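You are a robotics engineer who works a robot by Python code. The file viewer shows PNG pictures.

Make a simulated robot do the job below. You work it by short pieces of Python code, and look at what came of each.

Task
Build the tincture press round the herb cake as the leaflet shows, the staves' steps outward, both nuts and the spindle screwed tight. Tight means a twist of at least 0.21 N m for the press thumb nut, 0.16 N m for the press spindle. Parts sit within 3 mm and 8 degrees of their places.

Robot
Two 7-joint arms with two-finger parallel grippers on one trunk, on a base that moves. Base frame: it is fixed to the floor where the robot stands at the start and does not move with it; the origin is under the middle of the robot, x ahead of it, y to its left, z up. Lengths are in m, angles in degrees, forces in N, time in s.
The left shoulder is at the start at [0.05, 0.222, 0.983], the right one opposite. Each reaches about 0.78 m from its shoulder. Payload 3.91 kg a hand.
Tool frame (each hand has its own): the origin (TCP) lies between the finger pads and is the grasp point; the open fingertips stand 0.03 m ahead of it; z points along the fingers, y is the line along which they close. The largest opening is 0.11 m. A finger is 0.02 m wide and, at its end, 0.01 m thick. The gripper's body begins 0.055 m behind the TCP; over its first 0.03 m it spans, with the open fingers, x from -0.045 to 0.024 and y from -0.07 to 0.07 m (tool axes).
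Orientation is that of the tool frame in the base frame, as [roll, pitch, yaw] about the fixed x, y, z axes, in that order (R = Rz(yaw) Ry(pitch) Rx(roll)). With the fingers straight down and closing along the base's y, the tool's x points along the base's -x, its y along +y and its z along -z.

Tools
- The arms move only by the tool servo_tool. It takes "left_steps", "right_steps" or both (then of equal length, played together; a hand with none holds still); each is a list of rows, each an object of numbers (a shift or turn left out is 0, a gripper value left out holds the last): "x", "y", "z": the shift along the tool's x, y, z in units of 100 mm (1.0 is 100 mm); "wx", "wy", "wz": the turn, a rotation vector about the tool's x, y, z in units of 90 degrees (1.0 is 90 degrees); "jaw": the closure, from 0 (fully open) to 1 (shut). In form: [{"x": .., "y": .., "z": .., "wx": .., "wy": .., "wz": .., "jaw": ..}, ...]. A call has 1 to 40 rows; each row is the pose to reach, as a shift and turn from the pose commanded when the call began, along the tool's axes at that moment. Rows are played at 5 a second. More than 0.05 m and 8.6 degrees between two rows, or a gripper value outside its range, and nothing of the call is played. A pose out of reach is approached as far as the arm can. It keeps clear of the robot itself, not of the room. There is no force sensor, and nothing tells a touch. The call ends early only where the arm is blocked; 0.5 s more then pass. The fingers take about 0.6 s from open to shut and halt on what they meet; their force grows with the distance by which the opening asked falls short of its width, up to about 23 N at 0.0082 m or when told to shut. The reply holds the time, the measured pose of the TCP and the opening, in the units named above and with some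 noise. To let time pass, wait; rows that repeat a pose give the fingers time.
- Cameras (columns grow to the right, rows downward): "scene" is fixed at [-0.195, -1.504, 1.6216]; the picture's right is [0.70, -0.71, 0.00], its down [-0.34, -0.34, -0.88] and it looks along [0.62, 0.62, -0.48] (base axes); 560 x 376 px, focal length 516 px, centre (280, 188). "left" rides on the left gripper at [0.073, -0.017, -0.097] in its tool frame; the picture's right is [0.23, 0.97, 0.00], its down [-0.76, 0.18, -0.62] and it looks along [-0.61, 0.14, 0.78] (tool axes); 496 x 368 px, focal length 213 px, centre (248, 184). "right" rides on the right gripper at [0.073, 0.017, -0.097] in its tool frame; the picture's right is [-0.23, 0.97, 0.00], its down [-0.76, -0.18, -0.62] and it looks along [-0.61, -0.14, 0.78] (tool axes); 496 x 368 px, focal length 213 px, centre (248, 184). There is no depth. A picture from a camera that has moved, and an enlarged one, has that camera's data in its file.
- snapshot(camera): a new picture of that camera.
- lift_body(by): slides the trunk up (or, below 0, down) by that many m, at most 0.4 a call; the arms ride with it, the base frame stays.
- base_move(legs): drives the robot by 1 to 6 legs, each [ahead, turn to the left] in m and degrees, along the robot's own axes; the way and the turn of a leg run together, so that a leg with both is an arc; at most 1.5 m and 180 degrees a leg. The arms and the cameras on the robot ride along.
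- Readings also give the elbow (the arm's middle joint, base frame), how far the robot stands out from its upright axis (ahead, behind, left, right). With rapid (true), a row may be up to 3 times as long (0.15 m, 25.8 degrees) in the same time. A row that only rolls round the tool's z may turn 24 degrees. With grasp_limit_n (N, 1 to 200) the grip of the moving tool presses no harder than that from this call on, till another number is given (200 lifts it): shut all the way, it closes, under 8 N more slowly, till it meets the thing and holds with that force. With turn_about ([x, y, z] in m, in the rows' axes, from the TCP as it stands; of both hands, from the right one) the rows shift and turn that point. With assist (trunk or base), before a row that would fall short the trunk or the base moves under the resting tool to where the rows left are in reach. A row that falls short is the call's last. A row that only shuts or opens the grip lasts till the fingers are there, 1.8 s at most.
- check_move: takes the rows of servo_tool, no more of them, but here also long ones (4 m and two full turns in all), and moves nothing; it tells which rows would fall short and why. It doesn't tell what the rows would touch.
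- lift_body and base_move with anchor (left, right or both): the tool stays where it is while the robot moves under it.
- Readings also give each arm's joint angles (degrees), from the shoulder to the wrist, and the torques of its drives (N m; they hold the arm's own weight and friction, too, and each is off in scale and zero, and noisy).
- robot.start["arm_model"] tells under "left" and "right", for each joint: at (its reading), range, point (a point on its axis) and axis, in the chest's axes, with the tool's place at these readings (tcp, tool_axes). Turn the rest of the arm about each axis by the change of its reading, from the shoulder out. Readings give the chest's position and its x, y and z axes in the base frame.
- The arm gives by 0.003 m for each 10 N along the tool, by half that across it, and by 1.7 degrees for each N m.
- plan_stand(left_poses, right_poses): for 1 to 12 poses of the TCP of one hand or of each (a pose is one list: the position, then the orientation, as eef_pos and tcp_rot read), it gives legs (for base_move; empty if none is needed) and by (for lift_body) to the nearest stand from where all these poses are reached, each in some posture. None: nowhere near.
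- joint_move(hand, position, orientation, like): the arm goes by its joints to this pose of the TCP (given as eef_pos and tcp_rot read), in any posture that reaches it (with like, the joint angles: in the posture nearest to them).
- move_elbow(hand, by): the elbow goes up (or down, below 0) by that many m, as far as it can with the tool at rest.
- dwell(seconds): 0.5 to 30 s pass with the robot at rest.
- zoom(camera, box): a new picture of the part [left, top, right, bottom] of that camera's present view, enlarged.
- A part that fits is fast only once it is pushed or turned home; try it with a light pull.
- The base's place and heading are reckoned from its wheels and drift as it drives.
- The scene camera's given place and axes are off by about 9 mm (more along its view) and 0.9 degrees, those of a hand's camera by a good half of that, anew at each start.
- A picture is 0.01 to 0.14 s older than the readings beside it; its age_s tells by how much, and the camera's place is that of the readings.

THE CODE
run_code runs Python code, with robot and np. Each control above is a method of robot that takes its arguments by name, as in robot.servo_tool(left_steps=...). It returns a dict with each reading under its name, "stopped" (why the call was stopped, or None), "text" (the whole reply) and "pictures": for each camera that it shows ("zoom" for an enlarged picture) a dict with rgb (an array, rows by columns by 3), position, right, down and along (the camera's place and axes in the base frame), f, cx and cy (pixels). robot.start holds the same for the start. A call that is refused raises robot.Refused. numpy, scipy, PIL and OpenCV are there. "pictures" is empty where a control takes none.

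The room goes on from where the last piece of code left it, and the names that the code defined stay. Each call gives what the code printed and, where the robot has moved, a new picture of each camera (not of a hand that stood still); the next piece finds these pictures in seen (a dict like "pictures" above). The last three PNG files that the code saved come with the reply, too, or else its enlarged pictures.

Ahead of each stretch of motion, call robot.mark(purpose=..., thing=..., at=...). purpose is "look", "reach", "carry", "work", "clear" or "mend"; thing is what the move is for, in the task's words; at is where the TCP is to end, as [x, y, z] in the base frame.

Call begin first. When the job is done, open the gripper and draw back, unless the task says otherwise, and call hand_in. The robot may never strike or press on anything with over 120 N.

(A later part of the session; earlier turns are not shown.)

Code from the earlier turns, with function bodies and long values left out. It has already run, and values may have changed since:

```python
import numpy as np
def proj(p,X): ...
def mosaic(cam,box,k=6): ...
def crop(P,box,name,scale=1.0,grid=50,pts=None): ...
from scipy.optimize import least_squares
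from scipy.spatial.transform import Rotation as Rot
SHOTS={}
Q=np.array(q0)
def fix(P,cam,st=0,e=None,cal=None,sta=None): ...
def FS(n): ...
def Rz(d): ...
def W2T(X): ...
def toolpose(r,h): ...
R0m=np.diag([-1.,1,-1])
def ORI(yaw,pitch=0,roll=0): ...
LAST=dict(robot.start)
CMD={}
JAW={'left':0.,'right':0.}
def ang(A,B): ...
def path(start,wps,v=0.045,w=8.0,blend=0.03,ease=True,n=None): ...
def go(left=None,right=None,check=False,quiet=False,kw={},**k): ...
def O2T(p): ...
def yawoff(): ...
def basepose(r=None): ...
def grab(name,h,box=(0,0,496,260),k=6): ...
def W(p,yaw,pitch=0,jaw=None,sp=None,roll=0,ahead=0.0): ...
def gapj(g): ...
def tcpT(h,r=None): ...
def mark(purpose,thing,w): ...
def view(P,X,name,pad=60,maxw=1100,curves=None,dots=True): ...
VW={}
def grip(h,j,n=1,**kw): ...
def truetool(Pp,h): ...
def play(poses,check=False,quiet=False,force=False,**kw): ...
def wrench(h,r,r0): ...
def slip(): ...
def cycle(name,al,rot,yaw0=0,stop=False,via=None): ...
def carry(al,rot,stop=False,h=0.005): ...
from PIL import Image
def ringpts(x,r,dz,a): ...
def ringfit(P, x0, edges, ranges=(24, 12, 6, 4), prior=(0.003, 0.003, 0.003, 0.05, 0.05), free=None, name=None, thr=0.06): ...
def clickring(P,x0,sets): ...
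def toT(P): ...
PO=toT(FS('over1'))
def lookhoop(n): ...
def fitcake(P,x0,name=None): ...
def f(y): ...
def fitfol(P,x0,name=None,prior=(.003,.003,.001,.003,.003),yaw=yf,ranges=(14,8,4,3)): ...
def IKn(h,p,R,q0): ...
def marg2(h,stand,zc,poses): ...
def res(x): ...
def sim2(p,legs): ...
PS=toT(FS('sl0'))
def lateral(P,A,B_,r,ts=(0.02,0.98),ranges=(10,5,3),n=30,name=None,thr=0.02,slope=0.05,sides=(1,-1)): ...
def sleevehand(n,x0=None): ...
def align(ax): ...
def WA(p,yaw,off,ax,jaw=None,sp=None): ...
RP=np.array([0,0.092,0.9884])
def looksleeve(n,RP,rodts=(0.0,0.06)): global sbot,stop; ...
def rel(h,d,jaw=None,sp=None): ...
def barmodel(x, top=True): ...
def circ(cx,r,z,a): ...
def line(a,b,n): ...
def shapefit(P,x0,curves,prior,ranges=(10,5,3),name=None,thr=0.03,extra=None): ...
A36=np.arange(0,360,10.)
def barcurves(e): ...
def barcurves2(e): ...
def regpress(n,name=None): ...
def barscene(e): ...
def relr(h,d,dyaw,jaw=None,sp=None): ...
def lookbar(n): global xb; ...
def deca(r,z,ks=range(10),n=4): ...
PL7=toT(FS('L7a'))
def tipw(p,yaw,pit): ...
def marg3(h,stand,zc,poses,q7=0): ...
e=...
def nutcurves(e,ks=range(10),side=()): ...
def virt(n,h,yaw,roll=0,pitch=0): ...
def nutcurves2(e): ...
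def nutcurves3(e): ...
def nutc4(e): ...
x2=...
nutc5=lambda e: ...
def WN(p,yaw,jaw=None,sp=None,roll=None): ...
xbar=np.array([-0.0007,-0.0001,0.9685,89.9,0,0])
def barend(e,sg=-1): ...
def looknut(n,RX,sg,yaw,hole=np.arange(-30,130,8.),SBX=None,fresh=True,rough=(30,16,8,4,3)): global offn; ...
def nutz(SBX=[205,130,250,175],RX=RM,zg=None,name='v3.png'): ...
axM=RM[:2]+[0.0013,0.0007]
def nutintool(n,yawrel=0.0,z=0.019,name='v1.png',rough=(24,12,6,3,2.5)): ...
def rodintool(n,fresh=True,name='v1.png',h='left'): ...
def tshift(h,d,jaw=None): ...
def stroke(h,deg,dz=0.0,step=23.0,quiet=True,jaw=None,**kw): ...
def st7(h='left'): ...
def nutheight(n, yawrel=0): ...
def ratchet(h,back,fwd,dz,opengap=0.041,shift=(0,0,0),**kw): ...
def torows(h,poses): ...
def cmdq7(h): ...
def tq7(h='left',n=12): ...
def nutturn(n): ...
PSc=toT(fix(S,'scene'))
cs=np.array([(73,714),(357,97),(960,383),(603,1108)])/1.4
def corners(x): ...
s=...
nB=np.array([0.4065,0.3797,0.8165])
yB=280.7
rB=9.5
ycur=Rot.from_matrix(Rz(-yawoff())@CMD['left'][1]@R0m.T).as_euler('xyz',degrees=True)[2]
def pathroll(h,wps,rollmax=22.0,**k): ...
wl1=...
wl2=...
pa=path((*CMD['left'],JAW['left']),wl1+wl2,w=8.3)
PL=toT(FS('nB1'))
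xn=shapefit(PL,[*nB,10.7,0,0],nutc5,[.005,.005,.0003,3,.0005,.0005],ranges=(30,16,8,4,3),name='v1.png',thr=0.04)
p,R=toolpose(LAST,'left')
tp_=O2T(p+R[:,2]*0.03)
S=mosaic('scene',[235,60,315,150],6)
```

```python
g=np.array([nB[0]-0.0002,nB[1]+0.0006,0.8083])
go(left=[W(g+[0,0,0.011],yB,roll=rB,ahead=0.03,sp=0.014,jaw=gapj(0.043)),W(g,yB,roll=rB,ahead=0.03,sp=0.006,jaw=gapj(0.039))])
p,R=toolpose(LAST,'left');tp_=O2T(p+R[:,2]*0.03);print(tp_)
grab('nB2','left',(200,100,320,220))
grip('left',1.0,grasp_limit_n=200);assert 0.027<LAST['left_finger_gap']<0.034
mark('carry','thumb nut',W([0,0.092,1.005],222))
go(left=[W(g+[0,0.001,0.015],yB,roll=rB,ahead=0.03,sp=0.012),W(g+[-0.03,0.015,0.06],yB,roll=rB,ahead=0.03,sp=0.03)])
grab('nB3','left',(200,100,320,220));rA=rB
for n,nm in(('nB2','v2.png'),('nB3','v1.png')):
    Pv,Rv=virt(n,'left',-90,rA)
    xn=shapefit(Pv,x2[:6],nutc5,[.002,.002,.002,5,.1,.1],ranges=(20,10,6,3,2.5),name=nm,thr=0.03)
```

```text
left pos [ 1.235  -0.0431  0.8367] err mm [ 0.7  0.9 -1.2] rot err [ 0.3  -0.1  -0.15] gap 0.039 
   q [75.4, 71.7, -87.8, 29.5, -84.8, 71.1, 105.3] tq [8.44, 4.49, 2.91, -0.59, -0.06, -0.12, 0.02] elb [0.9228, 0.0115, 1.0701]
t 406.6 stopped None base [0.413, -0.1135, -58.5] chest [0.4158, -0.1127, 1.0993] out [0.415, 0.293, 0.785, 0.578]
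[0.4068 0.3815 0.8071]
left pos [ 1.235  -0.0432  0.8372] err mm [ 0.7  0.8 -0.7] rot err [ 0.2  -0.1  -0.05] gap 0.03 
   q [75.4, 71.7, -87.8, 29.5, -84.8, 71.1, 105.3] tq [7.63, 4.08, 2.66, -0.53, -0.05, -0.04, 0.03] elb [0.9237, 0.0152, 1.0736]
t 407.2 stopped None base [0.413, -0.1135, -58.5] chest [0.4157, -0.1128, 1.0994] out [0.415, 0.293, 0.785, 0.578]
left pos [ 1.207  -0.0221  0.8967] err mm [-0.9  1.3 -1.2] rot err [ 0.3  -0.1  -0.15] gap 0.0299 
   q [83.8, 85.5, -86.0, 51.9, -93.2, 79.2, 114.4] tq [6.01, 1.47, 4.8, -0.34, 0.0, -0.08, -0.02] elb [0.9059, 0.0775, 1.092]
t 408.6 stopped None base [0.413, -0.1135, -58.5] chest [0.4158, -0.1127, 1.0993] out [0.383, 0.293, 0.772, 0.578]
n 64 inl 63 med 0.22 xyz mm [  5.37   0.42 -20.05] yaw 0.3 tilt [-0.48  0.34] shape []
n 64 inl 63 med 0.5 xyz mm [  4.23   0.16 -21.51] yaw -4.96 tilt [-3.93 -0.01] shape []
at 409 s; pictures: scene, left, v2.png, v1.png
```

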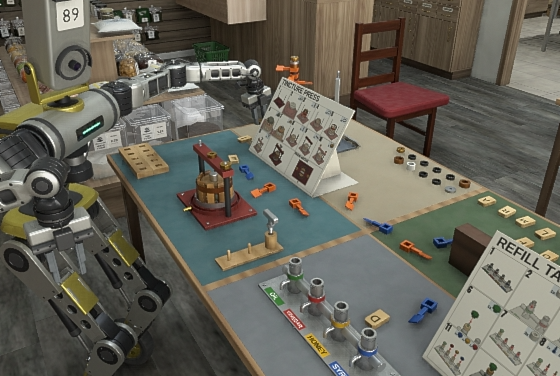

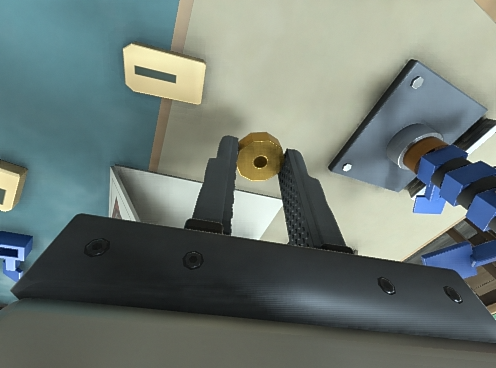

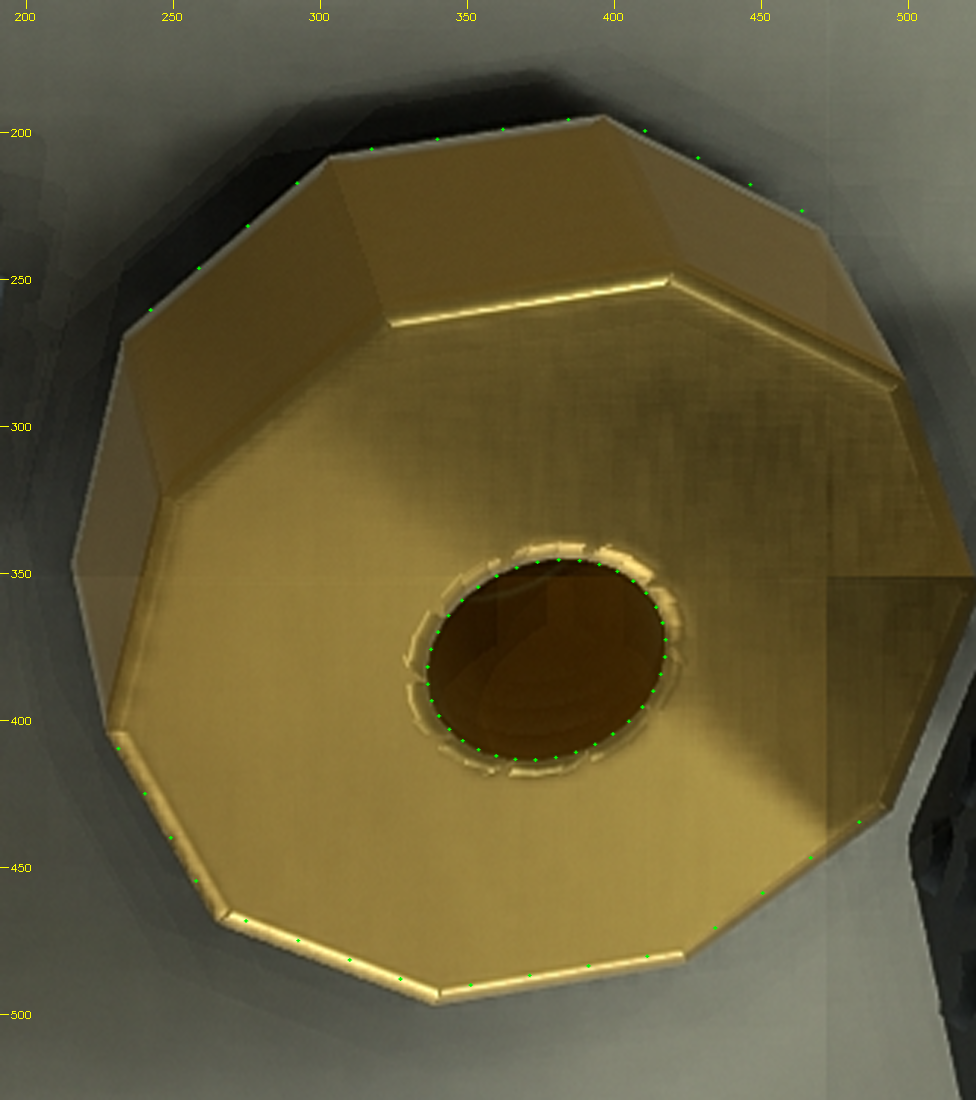

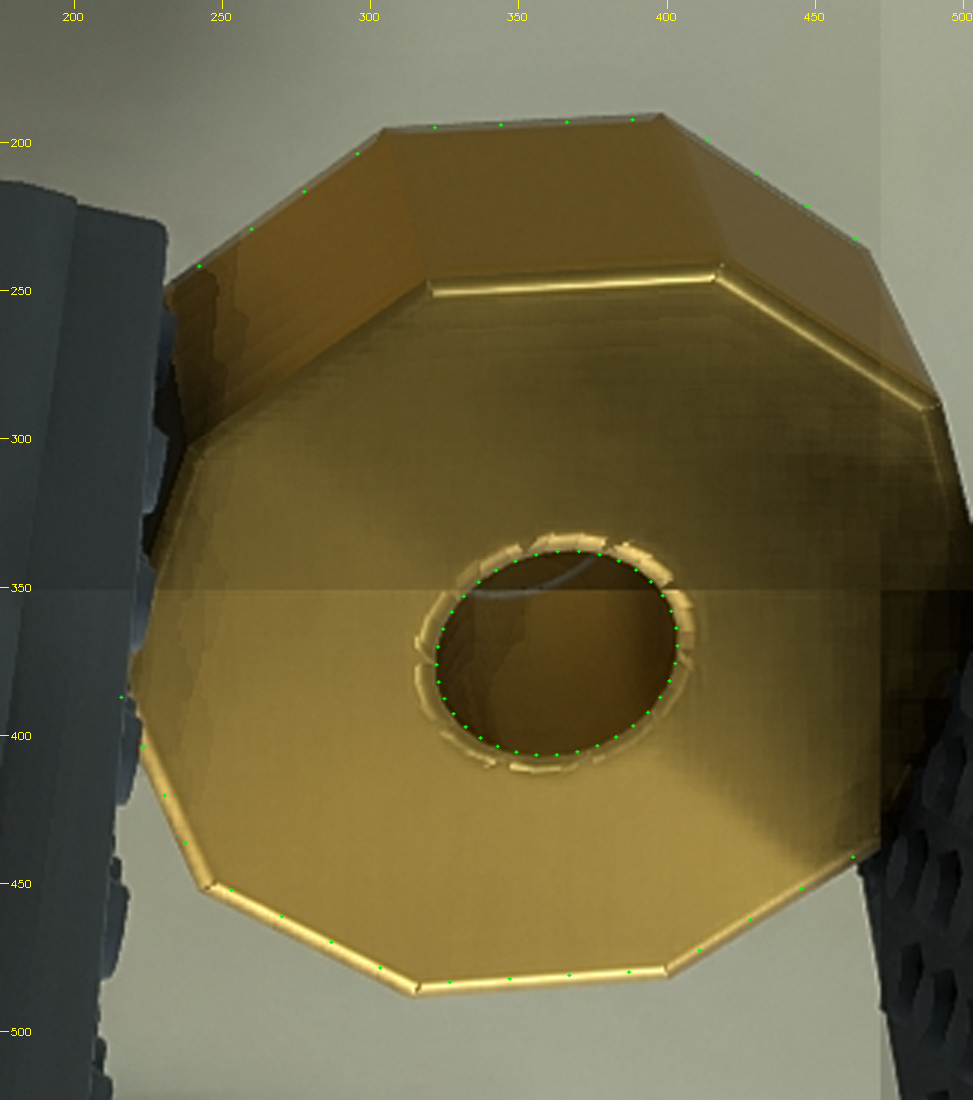

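```python
for rr in(6.3,):
    Pv,Rv=virt('nB3','left',-90,rr)
    xn=shapefit(Pv,np.r_[Rv@ORI(-90,0,rB).T@xn[:3],-5,0,0],nutc5,[.002,.002,.0007,5,.1,.1],ranges=(6,3,2.5),thr=0.03)
rA=6.3;x2=xn.copy();x2[4:6]=0
offn=Rv.T@(xn[:3]+[0,0,-0.016]);print(offn)
y1=226
wl=[WN([0.25,0.38,0.93],272),WN([0.08,0.2,1.025],245),WN([0.006,0.10,1.028],y1+2,sp=0.035),WN(RP+[0,0,0.022],y1,sp=0.02),WN(RP+[0,0,0.012],y1,sp=0.007)]
print(go(left=wl+[WN(RP-[0,0,0.015],y1),W([0,0.092,1.003],y1)],check=True))
print(marg3('left',basepose(),LAST['chest position'][2],[([0,0.092,1.005],y1,0,rA),([0,0.092,0.975],y1,0,0)]))
```

```text
n 64 inl 64 med 0.4 xyz mm [  3.01   0.16 -21.73] yaw -5.3 tilt [ 0.72 -0.28] shape []
[ 0.0002 -0.0011  0.0378]
every row is in reach
4:9(158) 4:12(156)
at 409 s; pictures: scene
```

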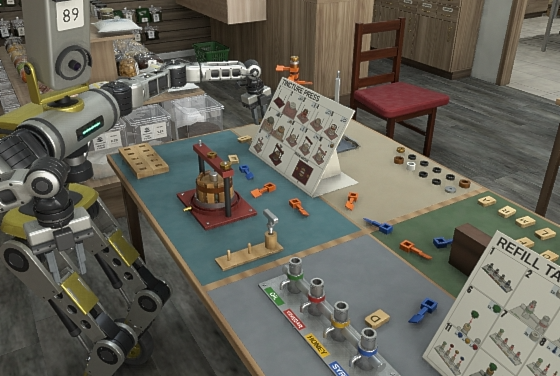

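```python
go(left=wl)
P=grab('nB4','left',(120,0,400,235));PL=toT(FS('nB4'))
view(PL,np.vstack([barmodel(xbar)(c) for c in barend(0,1)]+[[RP,RP-[0,0,0.02]]]),'v1.png',pad=60)
SBP=[180,120,225,165]
S=mosaic('scene',SBP,6);Image.fromarray(S['rgb']).resize((810,810),Image.BICUBIC).save('v3.png')
```

```text
left pos [ 0.7825 -0.2448  1.0356] err mm [ 0.2 -0.4 -2.5] rot err [ 0.06 -0.08 -0.05] gap 0.0292 
   q [102.5, 68.6, -72.8, 134.1, -72.2, 105.2, 161.0] tq [7.09, -0.47, 4.54, -1.75, -0.1, -0.07, -0.05] elb [0.9253, -0.003, 1.1311]
t 412.4 stopped None base [0.413, -0.1136, -58.5] chest [0.4152, -0.113, 1.0995] out [0.38, 0.293, 0.555, 0.578]
at 412 s; pictures: scene, left, v1.png, v3.png
```

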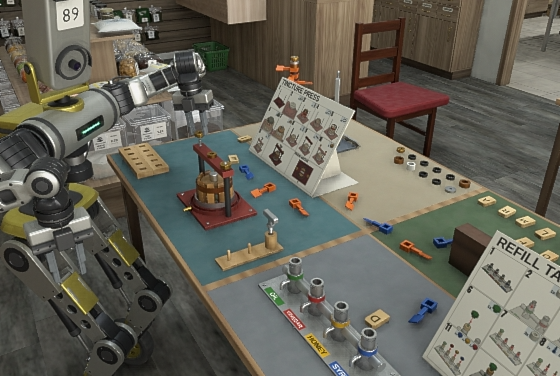

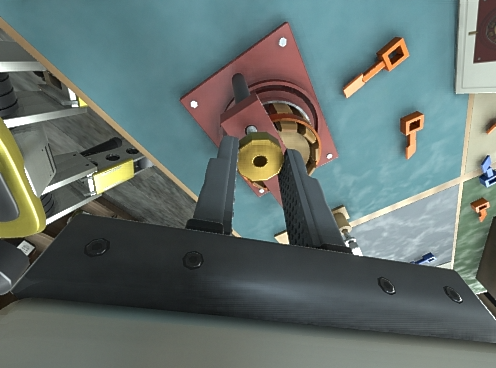

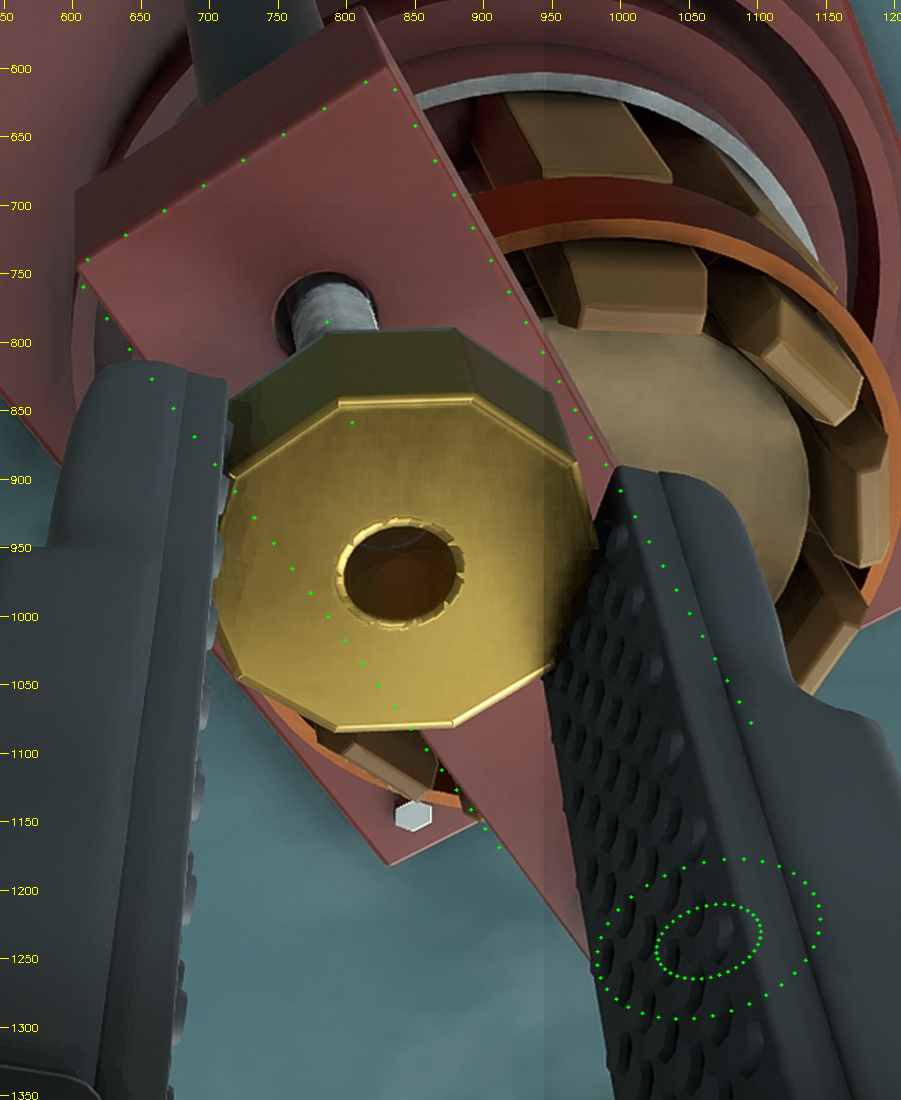

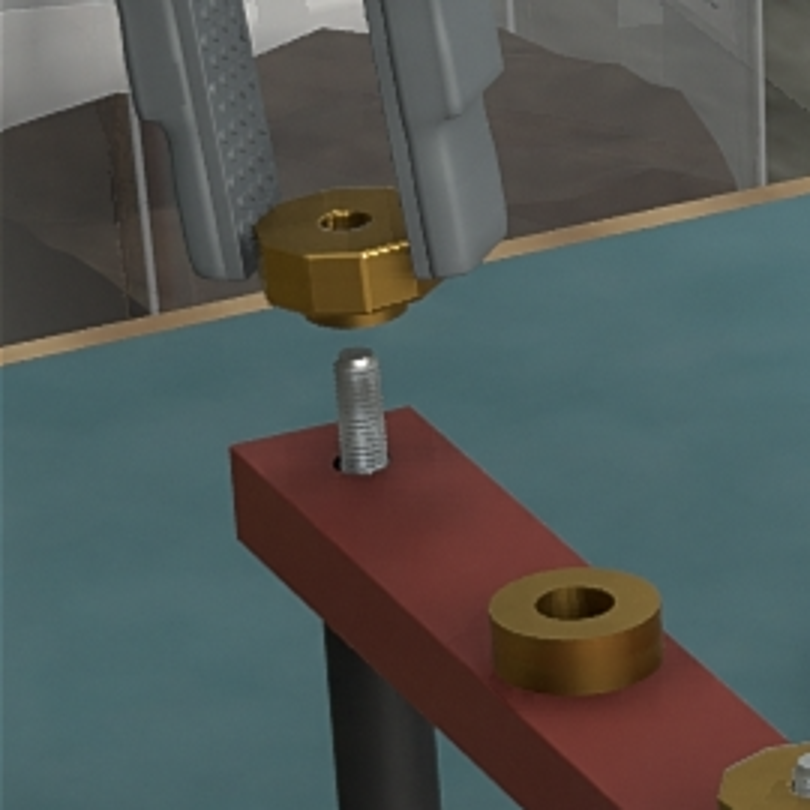

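```python
def looknutP(n,fresh=True):
    global xn
    if fresh: grab(n,'left',(120,0,400,235))
    Pw=FS(n);PL=toT(Pw)
    cur=lambda e:[line([0.092,0.0169,0],[0.108,0.0169,0],8),line([0.06,-0.0169,0],[0.108,-0.0169,0],20),line([0.11,-0.015,0],[0.11,0.015,0],14),line([0.11,-0.015,-0.018],[0.11,0.015,-0.018],10),line([0.02,0.0169,0],[0.05,0.0169,0],10),circ(0.092,0.0048,0,np.arange(-30,110,8.))]
    x=shapefit(PL,xbar,cur,[.004,.004,.0005,0.1,.0005,.0005],ranges=(16,8,4,3),name='v1.png')
    rod=barmodel(x)([Rz(-xbar[3])@(RP-xbar[:3])])[0]
    nn,a,_=lateral(PL,rod-[0,0,0.02],rod-[0,0,0.013],0.004,ts=(0.1,0.9),slope=0.001,ranges=(5,3),n=10);rod=rod+nn*a
    Pv,Rv_=virt(n,'left',-90,rA)
    xn=shapefit(Pv,x2[:6],nutc5,[.002,.002,.001,3,.1,.1],ranges=(10,6,3,2.5),thr=0.03,name='v2.png')
    p,R=truetool(Pw,'left');M=Rz(-Q[3])@R@Rv_.T;top=W2T(p)+M@xn[:3];hub=W2T(p)+M@barmodel(xn)([[0,0,-0.016]])[0]
    print('top-rod',np.round((top-rod)*1e3,2),'hub-rod mm',np.round((hub-rod)*1e3,2),'frame shift',np.round((rod-RP)*1e3,2),'rod lat',round(a*1e3,2))
    PSc=toT(fix(mosaic('scene',SBP,6),'scene'))
    n3,a2,_=lateral(PSc,RP,RP-[0,0,0.02],0.004,ts=(0.25,0.9),slope=0.003,ranges=(3,2.5),n=14)
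    yaw=np.degrees(np.arctan2(M[1,0],M[0,0]))+xn[3];ks=[k for k in range(10) if np.cos(np.radians(36*k+yaw+112))>0.45];kb=[k for k in range(10) if np.cos(np.radians(36*k+yaw+112))<-0.45]
    cur=lambda e:deca(0.0152,-0.0003,ks)+deca(0.0152,-0.0106,ks)+deca(0.0151,-0.0002,kb)+[circ(0,0.0042,-0.0002,A36[::2]),circ(0,0.0085+e[0],-0.016+e[1],np.arange(-60,61,12.)-112-yaw)]
    xs=shapefit(PSc,[*(top-rod+RP),yaw,0,0],cur,[.001,.001,.001,2,.1,.1],ranges=(4,3),extra=[.001,.001],name='v3.png',thr=0.02)
    t2,h2=barmodel(xs)([[0,0,0],[0,0,-0.016]]);print('scene lateral: top',round((n3@(t2-RP)-a2)*1e3,2),'hub',round((n3@(h2-RP)-a2)*1e3,2),'hand says top',round(n3@(top-rod)*1e3,2),'hub',round(n3@(hub-rod)*1e3,2),'axis scene',np.round((t2-h2)/0.016,3),'hand',np.round((top-hub)/0.016,3),'tool',np.round(-Rz(-Q[3])@R[:,2],3))
    return hub-rod,(top-hub)/0.016
d,axn=looknutP('nB4',False)
```

```text
n 76 inl 59 med 0.86 xyz mm [ -0.18   0.08 968.35] yaw 89.78 tilt [-0.  0.] shape []
  lat n 20 inl 18 shift mm [-0.08 -0.08  0.  ] normal [ 0.96 -0.29  0.  ]
n 63 inl 62 med 0.39 xyz mm [  2.65   0.23 -22.08] yaw -5.3 tilt [-3.38 -2.47] shape []
top-rod [ 0.21  0.05 24.94] hub-rod mm [ 0.34 -1.07  8.98] frame shift [ 0.63  0.2  -0.14] rod lat -0.08
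  lat n 28 inl 28 shift mm [ 0.02  0.02 -0.06] normal [ 0.93 -0.36  0.  ]
n 76 inl 73 med 0.29 xyz mm [   0.07   91.86 1012.79] yaw -49.34 tilt [-2.4  -0.48] shape [0.01 0.03]
scene lateral: top 0.09 hub 0.61 hand says top 0.18 hub 0.7 axis scene [-0.021  0.037  0.999] hand [-0.008  0.07   0.998] tool [-0.081  0.074  0.994]
at 412 s; pictures: v1.png, v2.png, v3.png
```

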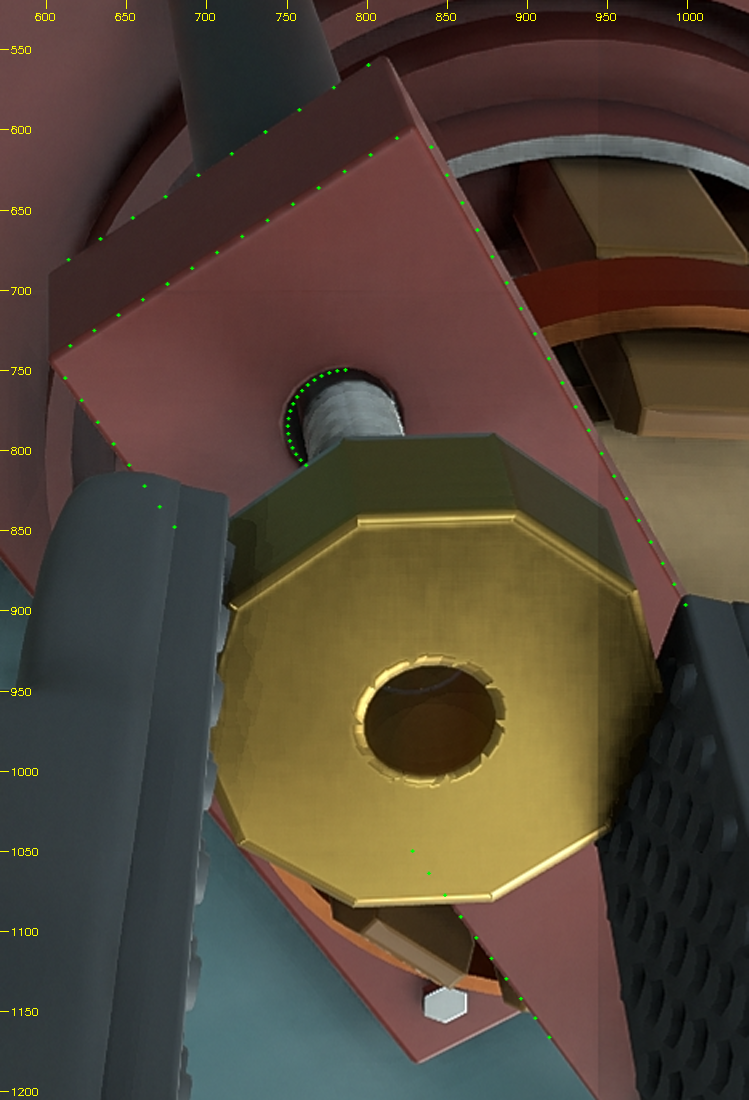

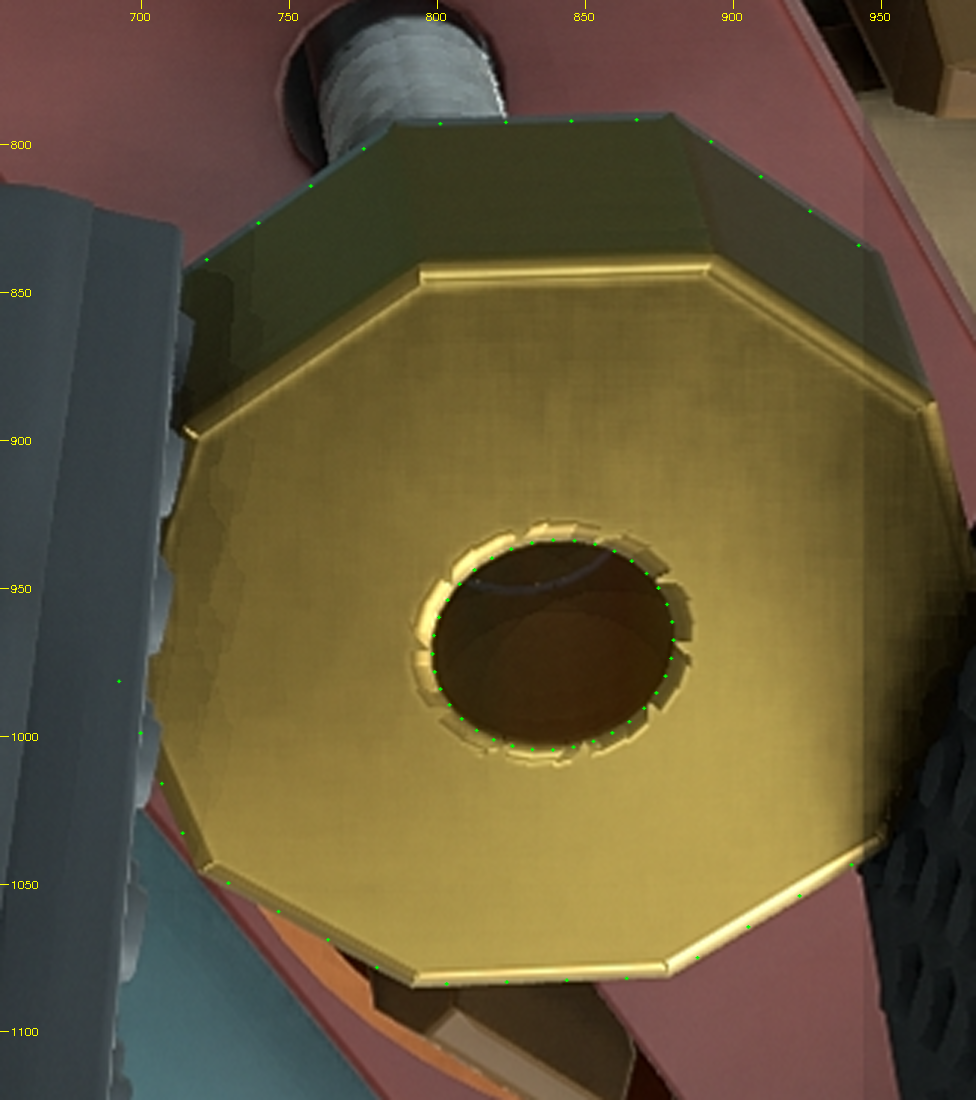

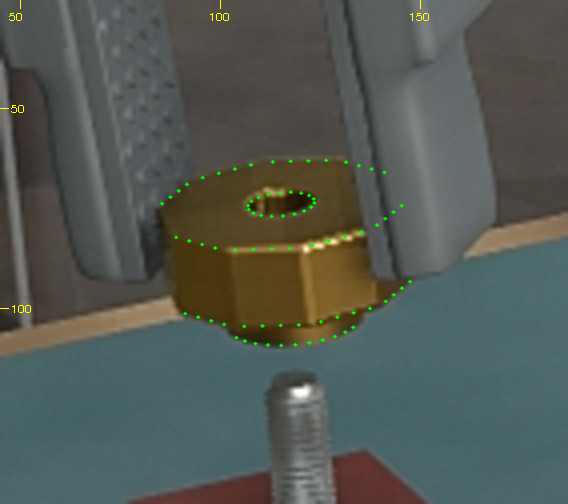

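```python
p,R=CMD['left'];Rv_=ORI(-90,0,rA);offn=Rv_.T@barmodel(xn)([[0,0,-0.016]])[0]
hubc=O2T(p+R@offn)+[-0.0003,0.0007,0];rA2=3.4;r0=LAST
go(left=[WN(hubc+[0,0,-0.006],y1,roll=rA2,sp=0.003),WN(hubc+[0,0,-0.014],y1,roll=rA2,sp=0.003)])
print(wrench('left',LAST,r0),tcpT('left')[2]-tcpT('left',r0)[2])
zt=nutz(SBP,RP,0.9993);print(zt)
```

```text
left pos [ 0.7838 -0.2431  1.0214] err mm [ 0.5  2.1 -2.9] rot err [-0.28  0.05 -0.15] gap 0.0292 
   q [100.3, 68.9, -73.9, 133.3, -72.5, 104.4, 159.9] tq [7.11, -0.99, 4.42, -1.36, -0.08, 0.05, 0.01] elb [0.925, -0.0015, 1.1265]
t 413.8 stopped None base [0.413, -0.1135, -58.5] chest [0.4153, -0.1129, 1.0995] out [0.38, 0.293, 0.556, 0.578]
[-0.6  0.2 -0.2] -0.01419999999999999
n 18 inl 17 med 0.28 x mm [   0.07   91.98 1000.18] tilt [-0.  0.] dr,dz [-0.07  0.  ]
1.0001757101248354
at 414 s; pictures: scene, left, v3.png
```

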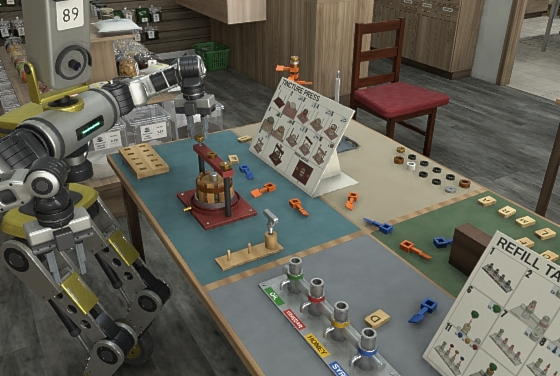

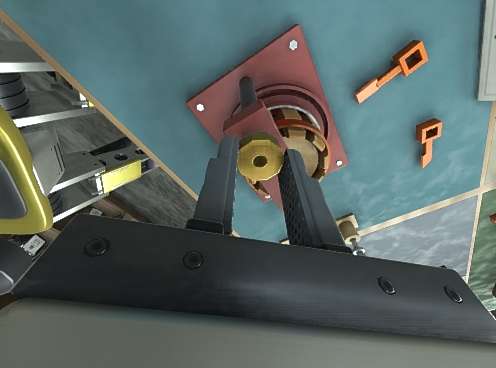

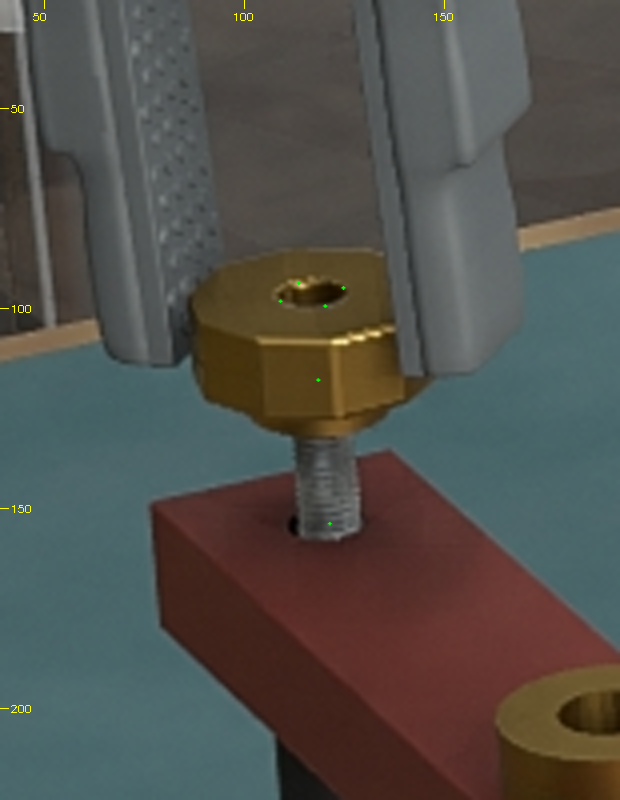

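```python
r0=LAST
go(left=[rel('left',[0,-0.0004,-0.0122],sp=0.0035)])
print(wrench('left',LAST,r0),tcpT('left')[2]-tcpT('left',r0)[2]);nutz(SBP,RP)
mark('work','thumb nut',W([0,0.092,1.003],y1))
w=rel('left',[0,0,0.001])
play({'left':[(w[0],w[1],gapj(0.041))]},quiet=True)
axP=RP[:2]+[0.0003,-0.0004]
go(left=[W(np.r_[axP,1.0090],y1,jaw=gapj(0.041))],w=2.5)
rt=rodintool('nB6');print(rt,tcpT('left'));Image.fromarray(SHOTS['nB6']['rgb']).save('v2.png')
```

```text
left pos [ 0.7837 -0.2451  1.0115] err mm [ 0.5  0.5 -0.6] rot err [ 0.19  0.25 -0.05] gap 0.0293 
   q [98.7, 69.2, -74.8, 133.8, -74.1, 103.2, 159.6] tq [6.78, -0.83, 4.21, -2.01, -0.66, -0.07, -0.02] elb [0.9234, 0.0014, 1.1229]
t 415.0 stopped None base [0.413, -0.1135, -58.4] chest [0.4148, -0.1127, 1.0992] out [0.379, 0.293, 0.556, 0.579]
[ 2.8 -1.9 -2.2] -0.00990000000000002
left pos [ 0.7851 -0.2456  1.0083] err mm [ 0.7  1.6 -0.7] rot err [-0.03 -0.14 -0.05] gap 0.0412 
   q [97.9, 68.0, -75.5, 131.6, -72.9, 104.2, 159.1] tq [7.3, -0.97, 4.4, -1.33, 0.08, 0.1, 0.01] elb [0.9262, -0.0063, 1.1229]
t 416.4 stopped None base [0.413, -0.1135, -58.5] chest [0.415, -0.1128, 1.1002] out [0.38, 0.293, 0.554, 0.578]
n 30 inl 30 med 0.1 x mm [-0.47 -0.44 19.9 ] tilt [ 0. -0.] dr,dz [ 0.01 -0.  ]
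[-0.0005 -0.0004  0.0199] [0.0007 0.0933 1.0083]
at 416 s; pictures: scene, left, v3.png, v1.png, v2.png
```

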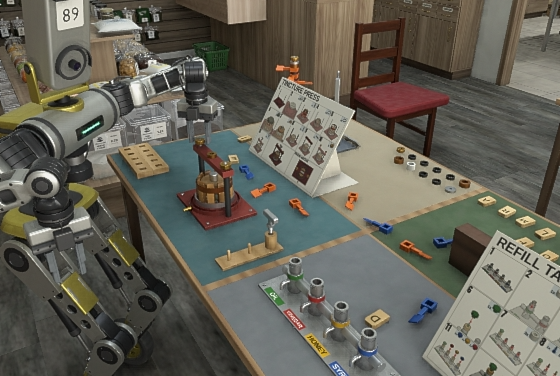

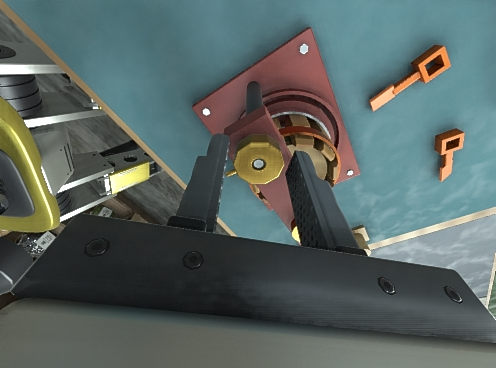

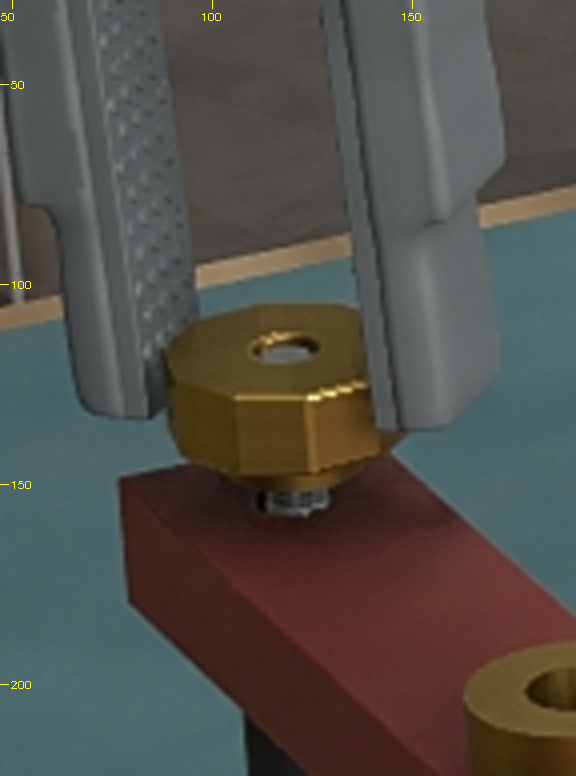

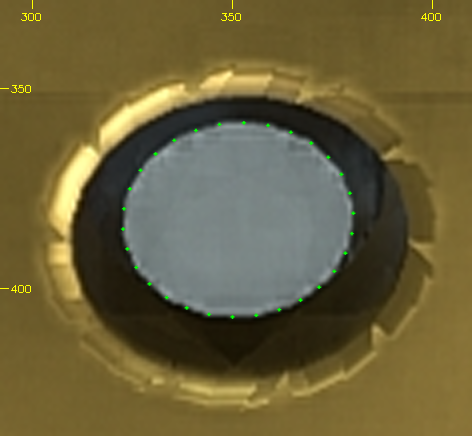

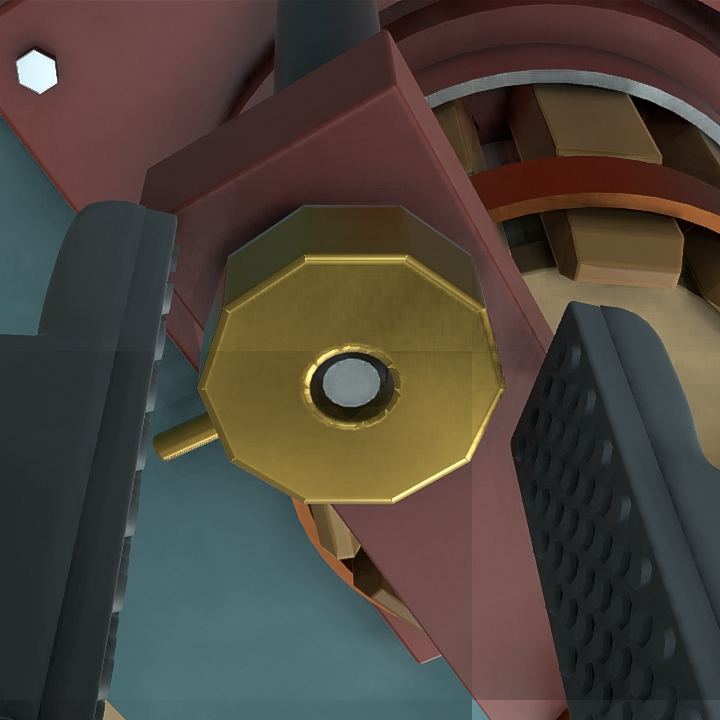

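```python
grip('left',1.0,grasp_limit_n=13,quiet=True);rg0=LAST;st7()
stroke('left',315,0.0024);st7()
grab('nB7','left',(200,100,320,220));print(rodintool('nB7',False,None));Image.fromarray(SHOTS['nB7']['rgb']).save('v2.png');nutz(SBP,RP)
```

```text
q7 159.0 tq7 0.02 gap 0.0294 z 1.0084 cmd z 1.009 F [0. 0. 0.] None
q7 -154.8 tq7 -0.02 gap 0.0294 z 1.006 cmd z 1.0066 F [ 1.5 -1.  -2.2] None
n 30 inl 30 med 0.09 x mm [ 0.19 -0.05 17.6 ] tilt [-0. -0.] dr,dz [-0. -0.]
[ 0.0002 -0.0001  0.0176]
at 421 s; pictures: scene, left, v2.png, v3.png
```

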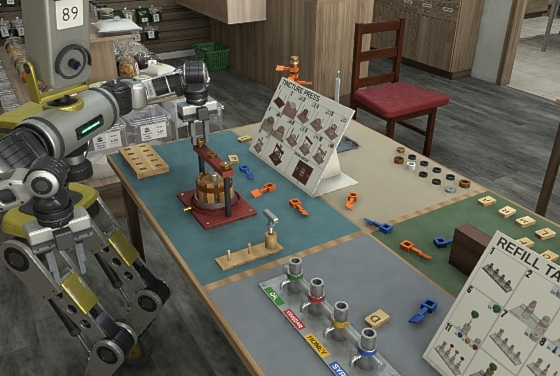

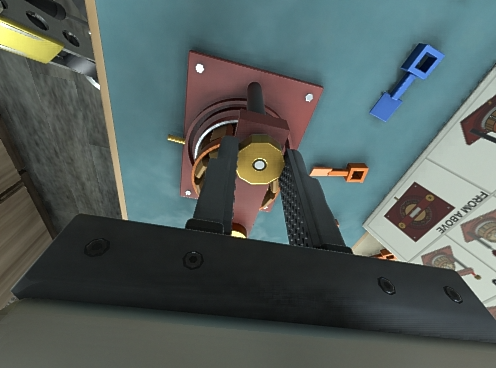

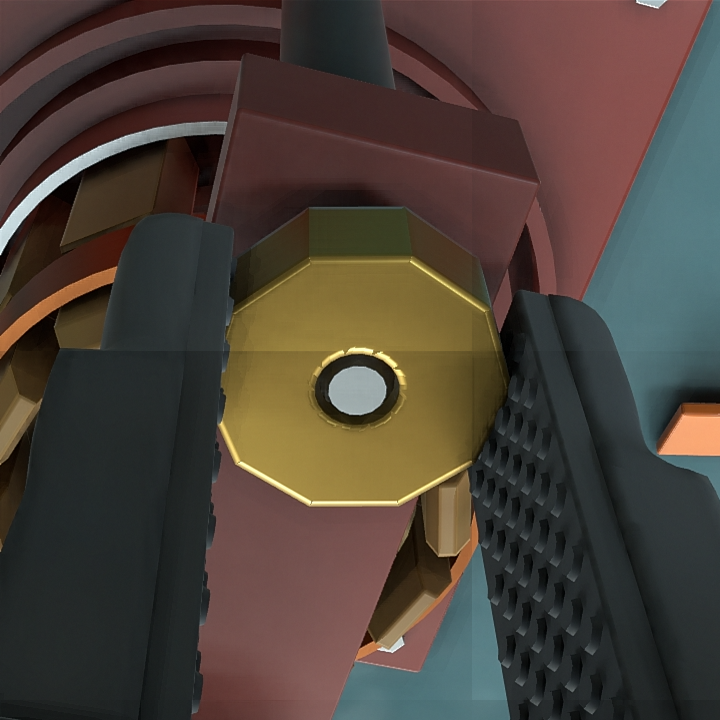

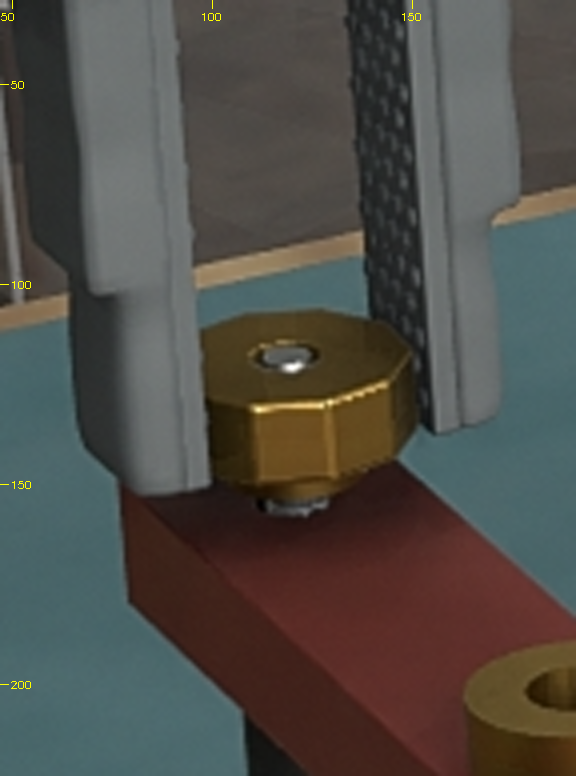

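```python
for k in range(3):
    ratchet('left',315,315,0.0012,shift=(0,0,0.0003 if k else 0));st7()
    if abs(LAST['left_joint torques'][6])>0.14 or LAST['stopped'] or LAST['left_finger_gap']>0.0302: break
grab('nB8','left',(200,100,320,220));print(rodintool('nB8',False,None));Image.fromarray(SHOTS['nB8']['rgb']).save('v2.png');nutz(SBP,RP)
```

```text
q7 -154.6 tq7 -0.05 gap 0.0294 z 1.005 cmd z 1.0054 F [1.  1.6 0.2] None
q7 -154.6 tq7 -0.07 gap 0.0294 z 1.0028 cmd z 1.0045 F [ 0.6 -5.3 -0. ] None
q7 -154.5 tq7 -0.07 gap 0.0294 z 1.0026 cmd z 1.0036 F [-2.5 -0.4  0.7] None
n 30 inl 29 med 0.15 x mm [-0.52  0.18 14.2 ] tilt [ 0. -0.] dr,dz [ 0.01 -0.  ]
[-0.0005  0.0002  0.0142]
at 446 s; pictures: scene, left, v2.png, v3.png
```

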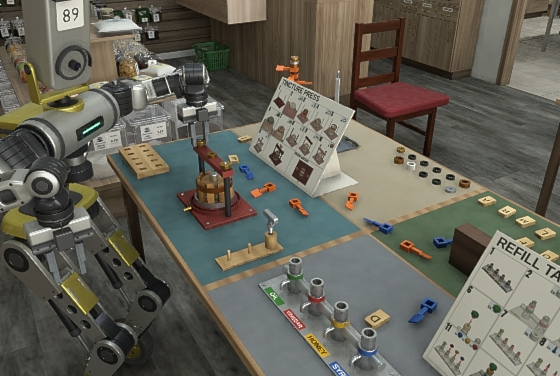

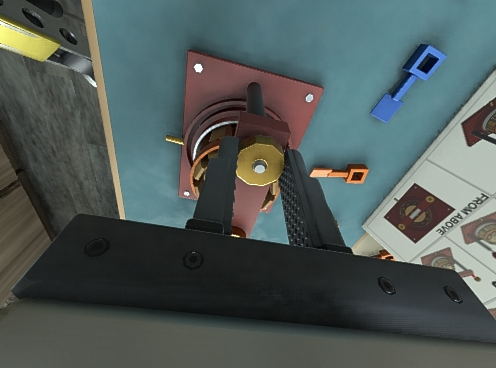

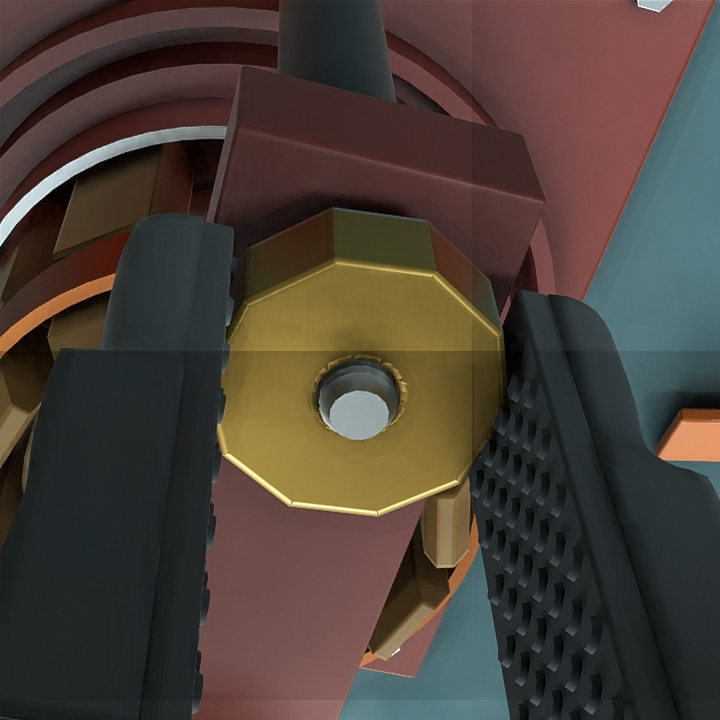

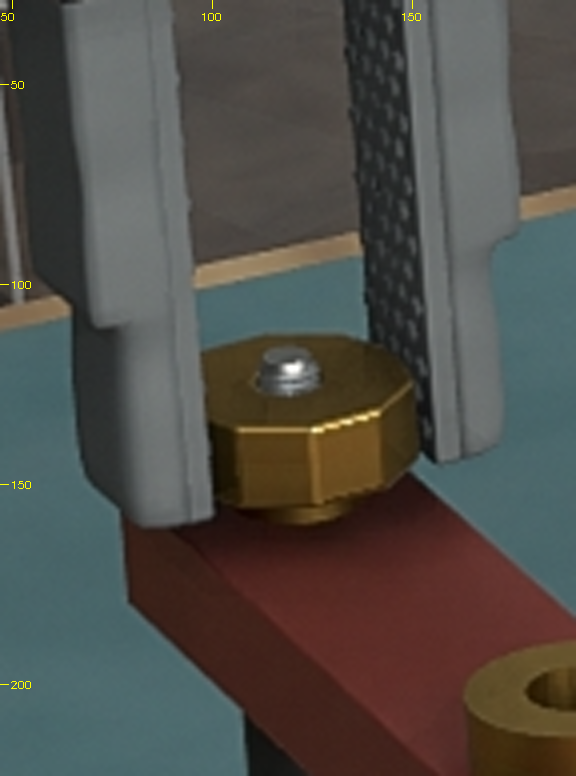

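```python
ratchet('left',315,160,0.0004,shift=(0,0,0.0003),grasp_limit_n=200);tot=1420;print(tot,'lag',round(cmdq7('left'),2),end=' ');st7()
while tot<1560:
    tq=LAST['left_joint torques'][6]
    if tq<-0.33 or LAST['left_finger_gap']>0.0298 or LAST['stopped']: break
    dg=20 if tq>-0.13 else 7
    stroke('left',dg,0.0,step=10.01);tot+=dg;print(tot,'lag',round(cmdq7('left'),2),end=' ');st7()
grab('nB9','left',(200,100,320,220));Image.fromarray(SHOTS['nB9']['rgb']).save('v2.png');nutz(SBP,RP)
```

```text
1420 lag -0.15 q7 -0.4 tq7 -0.04 gap 0.029 z 1.0026 cmd z 1.0035 F [ 1.  -3.3  1.7] None
1440 lag 0.05 q7 -20.3 tq7 -0.14 gap 0.029 z 1.0026 cmd z 1.0035 F [ 0.4 -3.1  2.3] None
1447 lag 0.55 q7 -26.7 tq7 -0.15 gap 0.029 z 1.0026 cmd z 1.0035 F [-1.1 -2.2  2.2] None
1454 lag 0.65 q7 -33.7 tq7 -0.27 gap 0.029 z 1.0025 cmd z 1.0035 F [-1.4 -1.6  1.5] None
1461 lag 0.85 q7 -40.3 tq7 -0.46 gap 0.029 z 1.0025 cmd z 1.0035 F [-1.4 -1.7  2. ] None
at 455 s; pictures: scene, left, v2.png, v3.png
```

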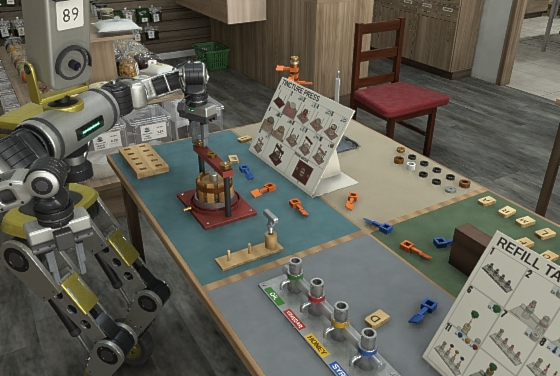

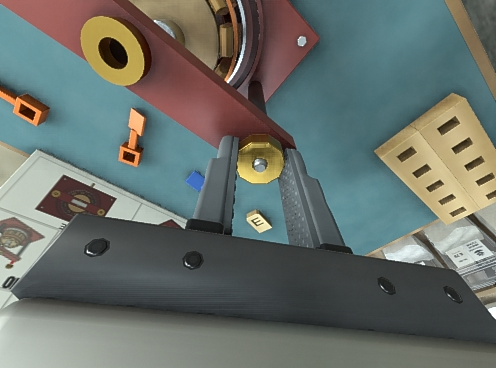

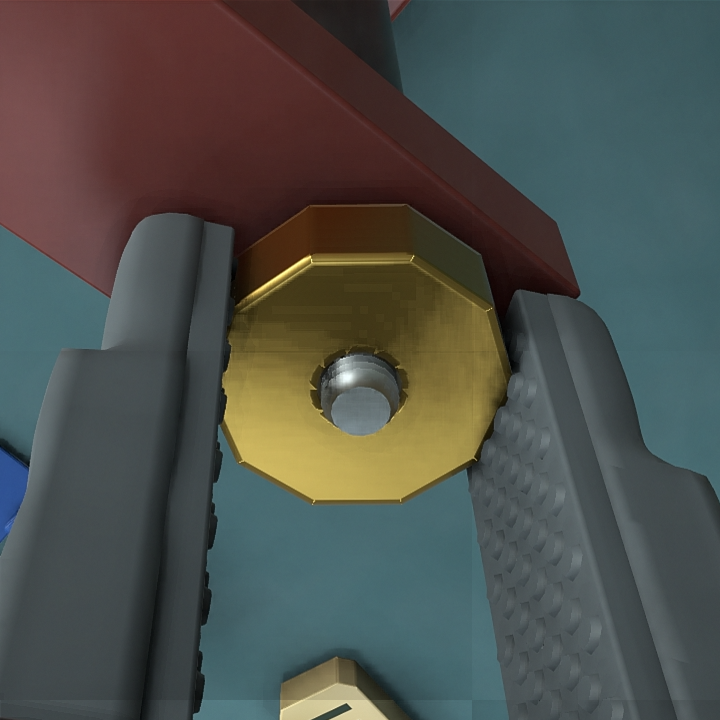

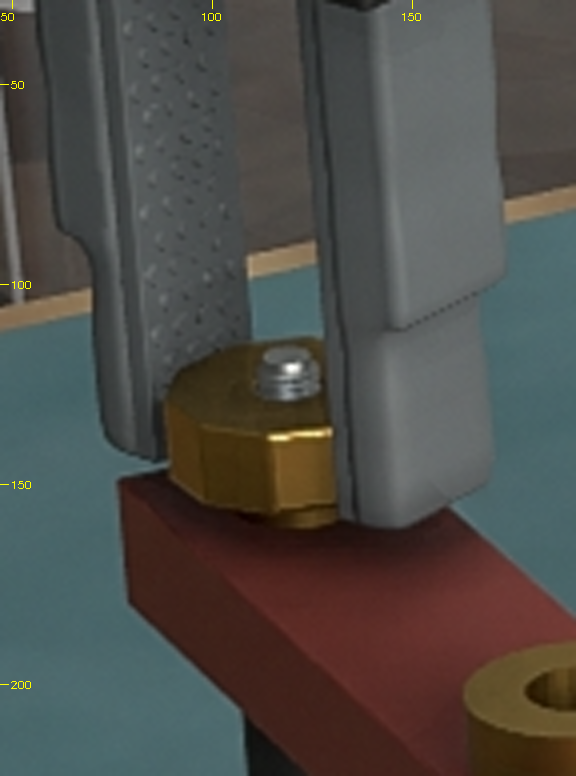

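```python
mark('clear','thumb nut',W([0,0.092,1.04],20))
grip('left',gapj(0.046));st7()
PSp=toT(fix(mosaic('scene',[255,203,290,255],6),'scene'))
sp0=np.array([0.03,-0.285,0.91])
crop(PSp,[0,0,210,312],'v1.png',4,50);VW['v1.png']=(PSp,(0,0),4)
print(view(PO,np.array([sp0+[0,0.03,0],sp0-[0,0.03,0],sp0-[0,0,0.1]]),'v2.png',pad=50,dots=False))
print(view(PS,np.array([sp0+[0,0.03,0],sp0-[0,0.03,0],sp0-[0,0,0.1]]),'v3.png',pad=70,dots=False))
```

```text
left pos [ 0.7852 -0.2476  1.0032] err mm [ 0.8 -0.4 -0.3] rot err [ 0.02 -0.1   0.05] gap 0.0461 
   q [91.1, 67.4, -68.8, 131.8, -74.6, 106.2, -41.4] tq [7.99, -0.31, 4.66, -1.12, 0.05, 0.02, -0.03] elb [0.9258, -0.0085, 1.1073]
t 455.2 stopped None base [0.413, -0.1136, -58.5] chest [0.4166, -0.1126, 1.0986] out [0.379, 0.293, 0.554, 0.578]
q7 -41.4 tq7 -0.03 gap 0.0461 z 1.0032 cmd z 1.0035 F [-2.3  1.7  0.9] None
([634, 249, 802, 650], 2.743142144638404)
([759, 594, 1113, 1007], 2.6634382566585955)
at 455 s; pictures: scene, left, v1.png, v2.png, v3.png
```

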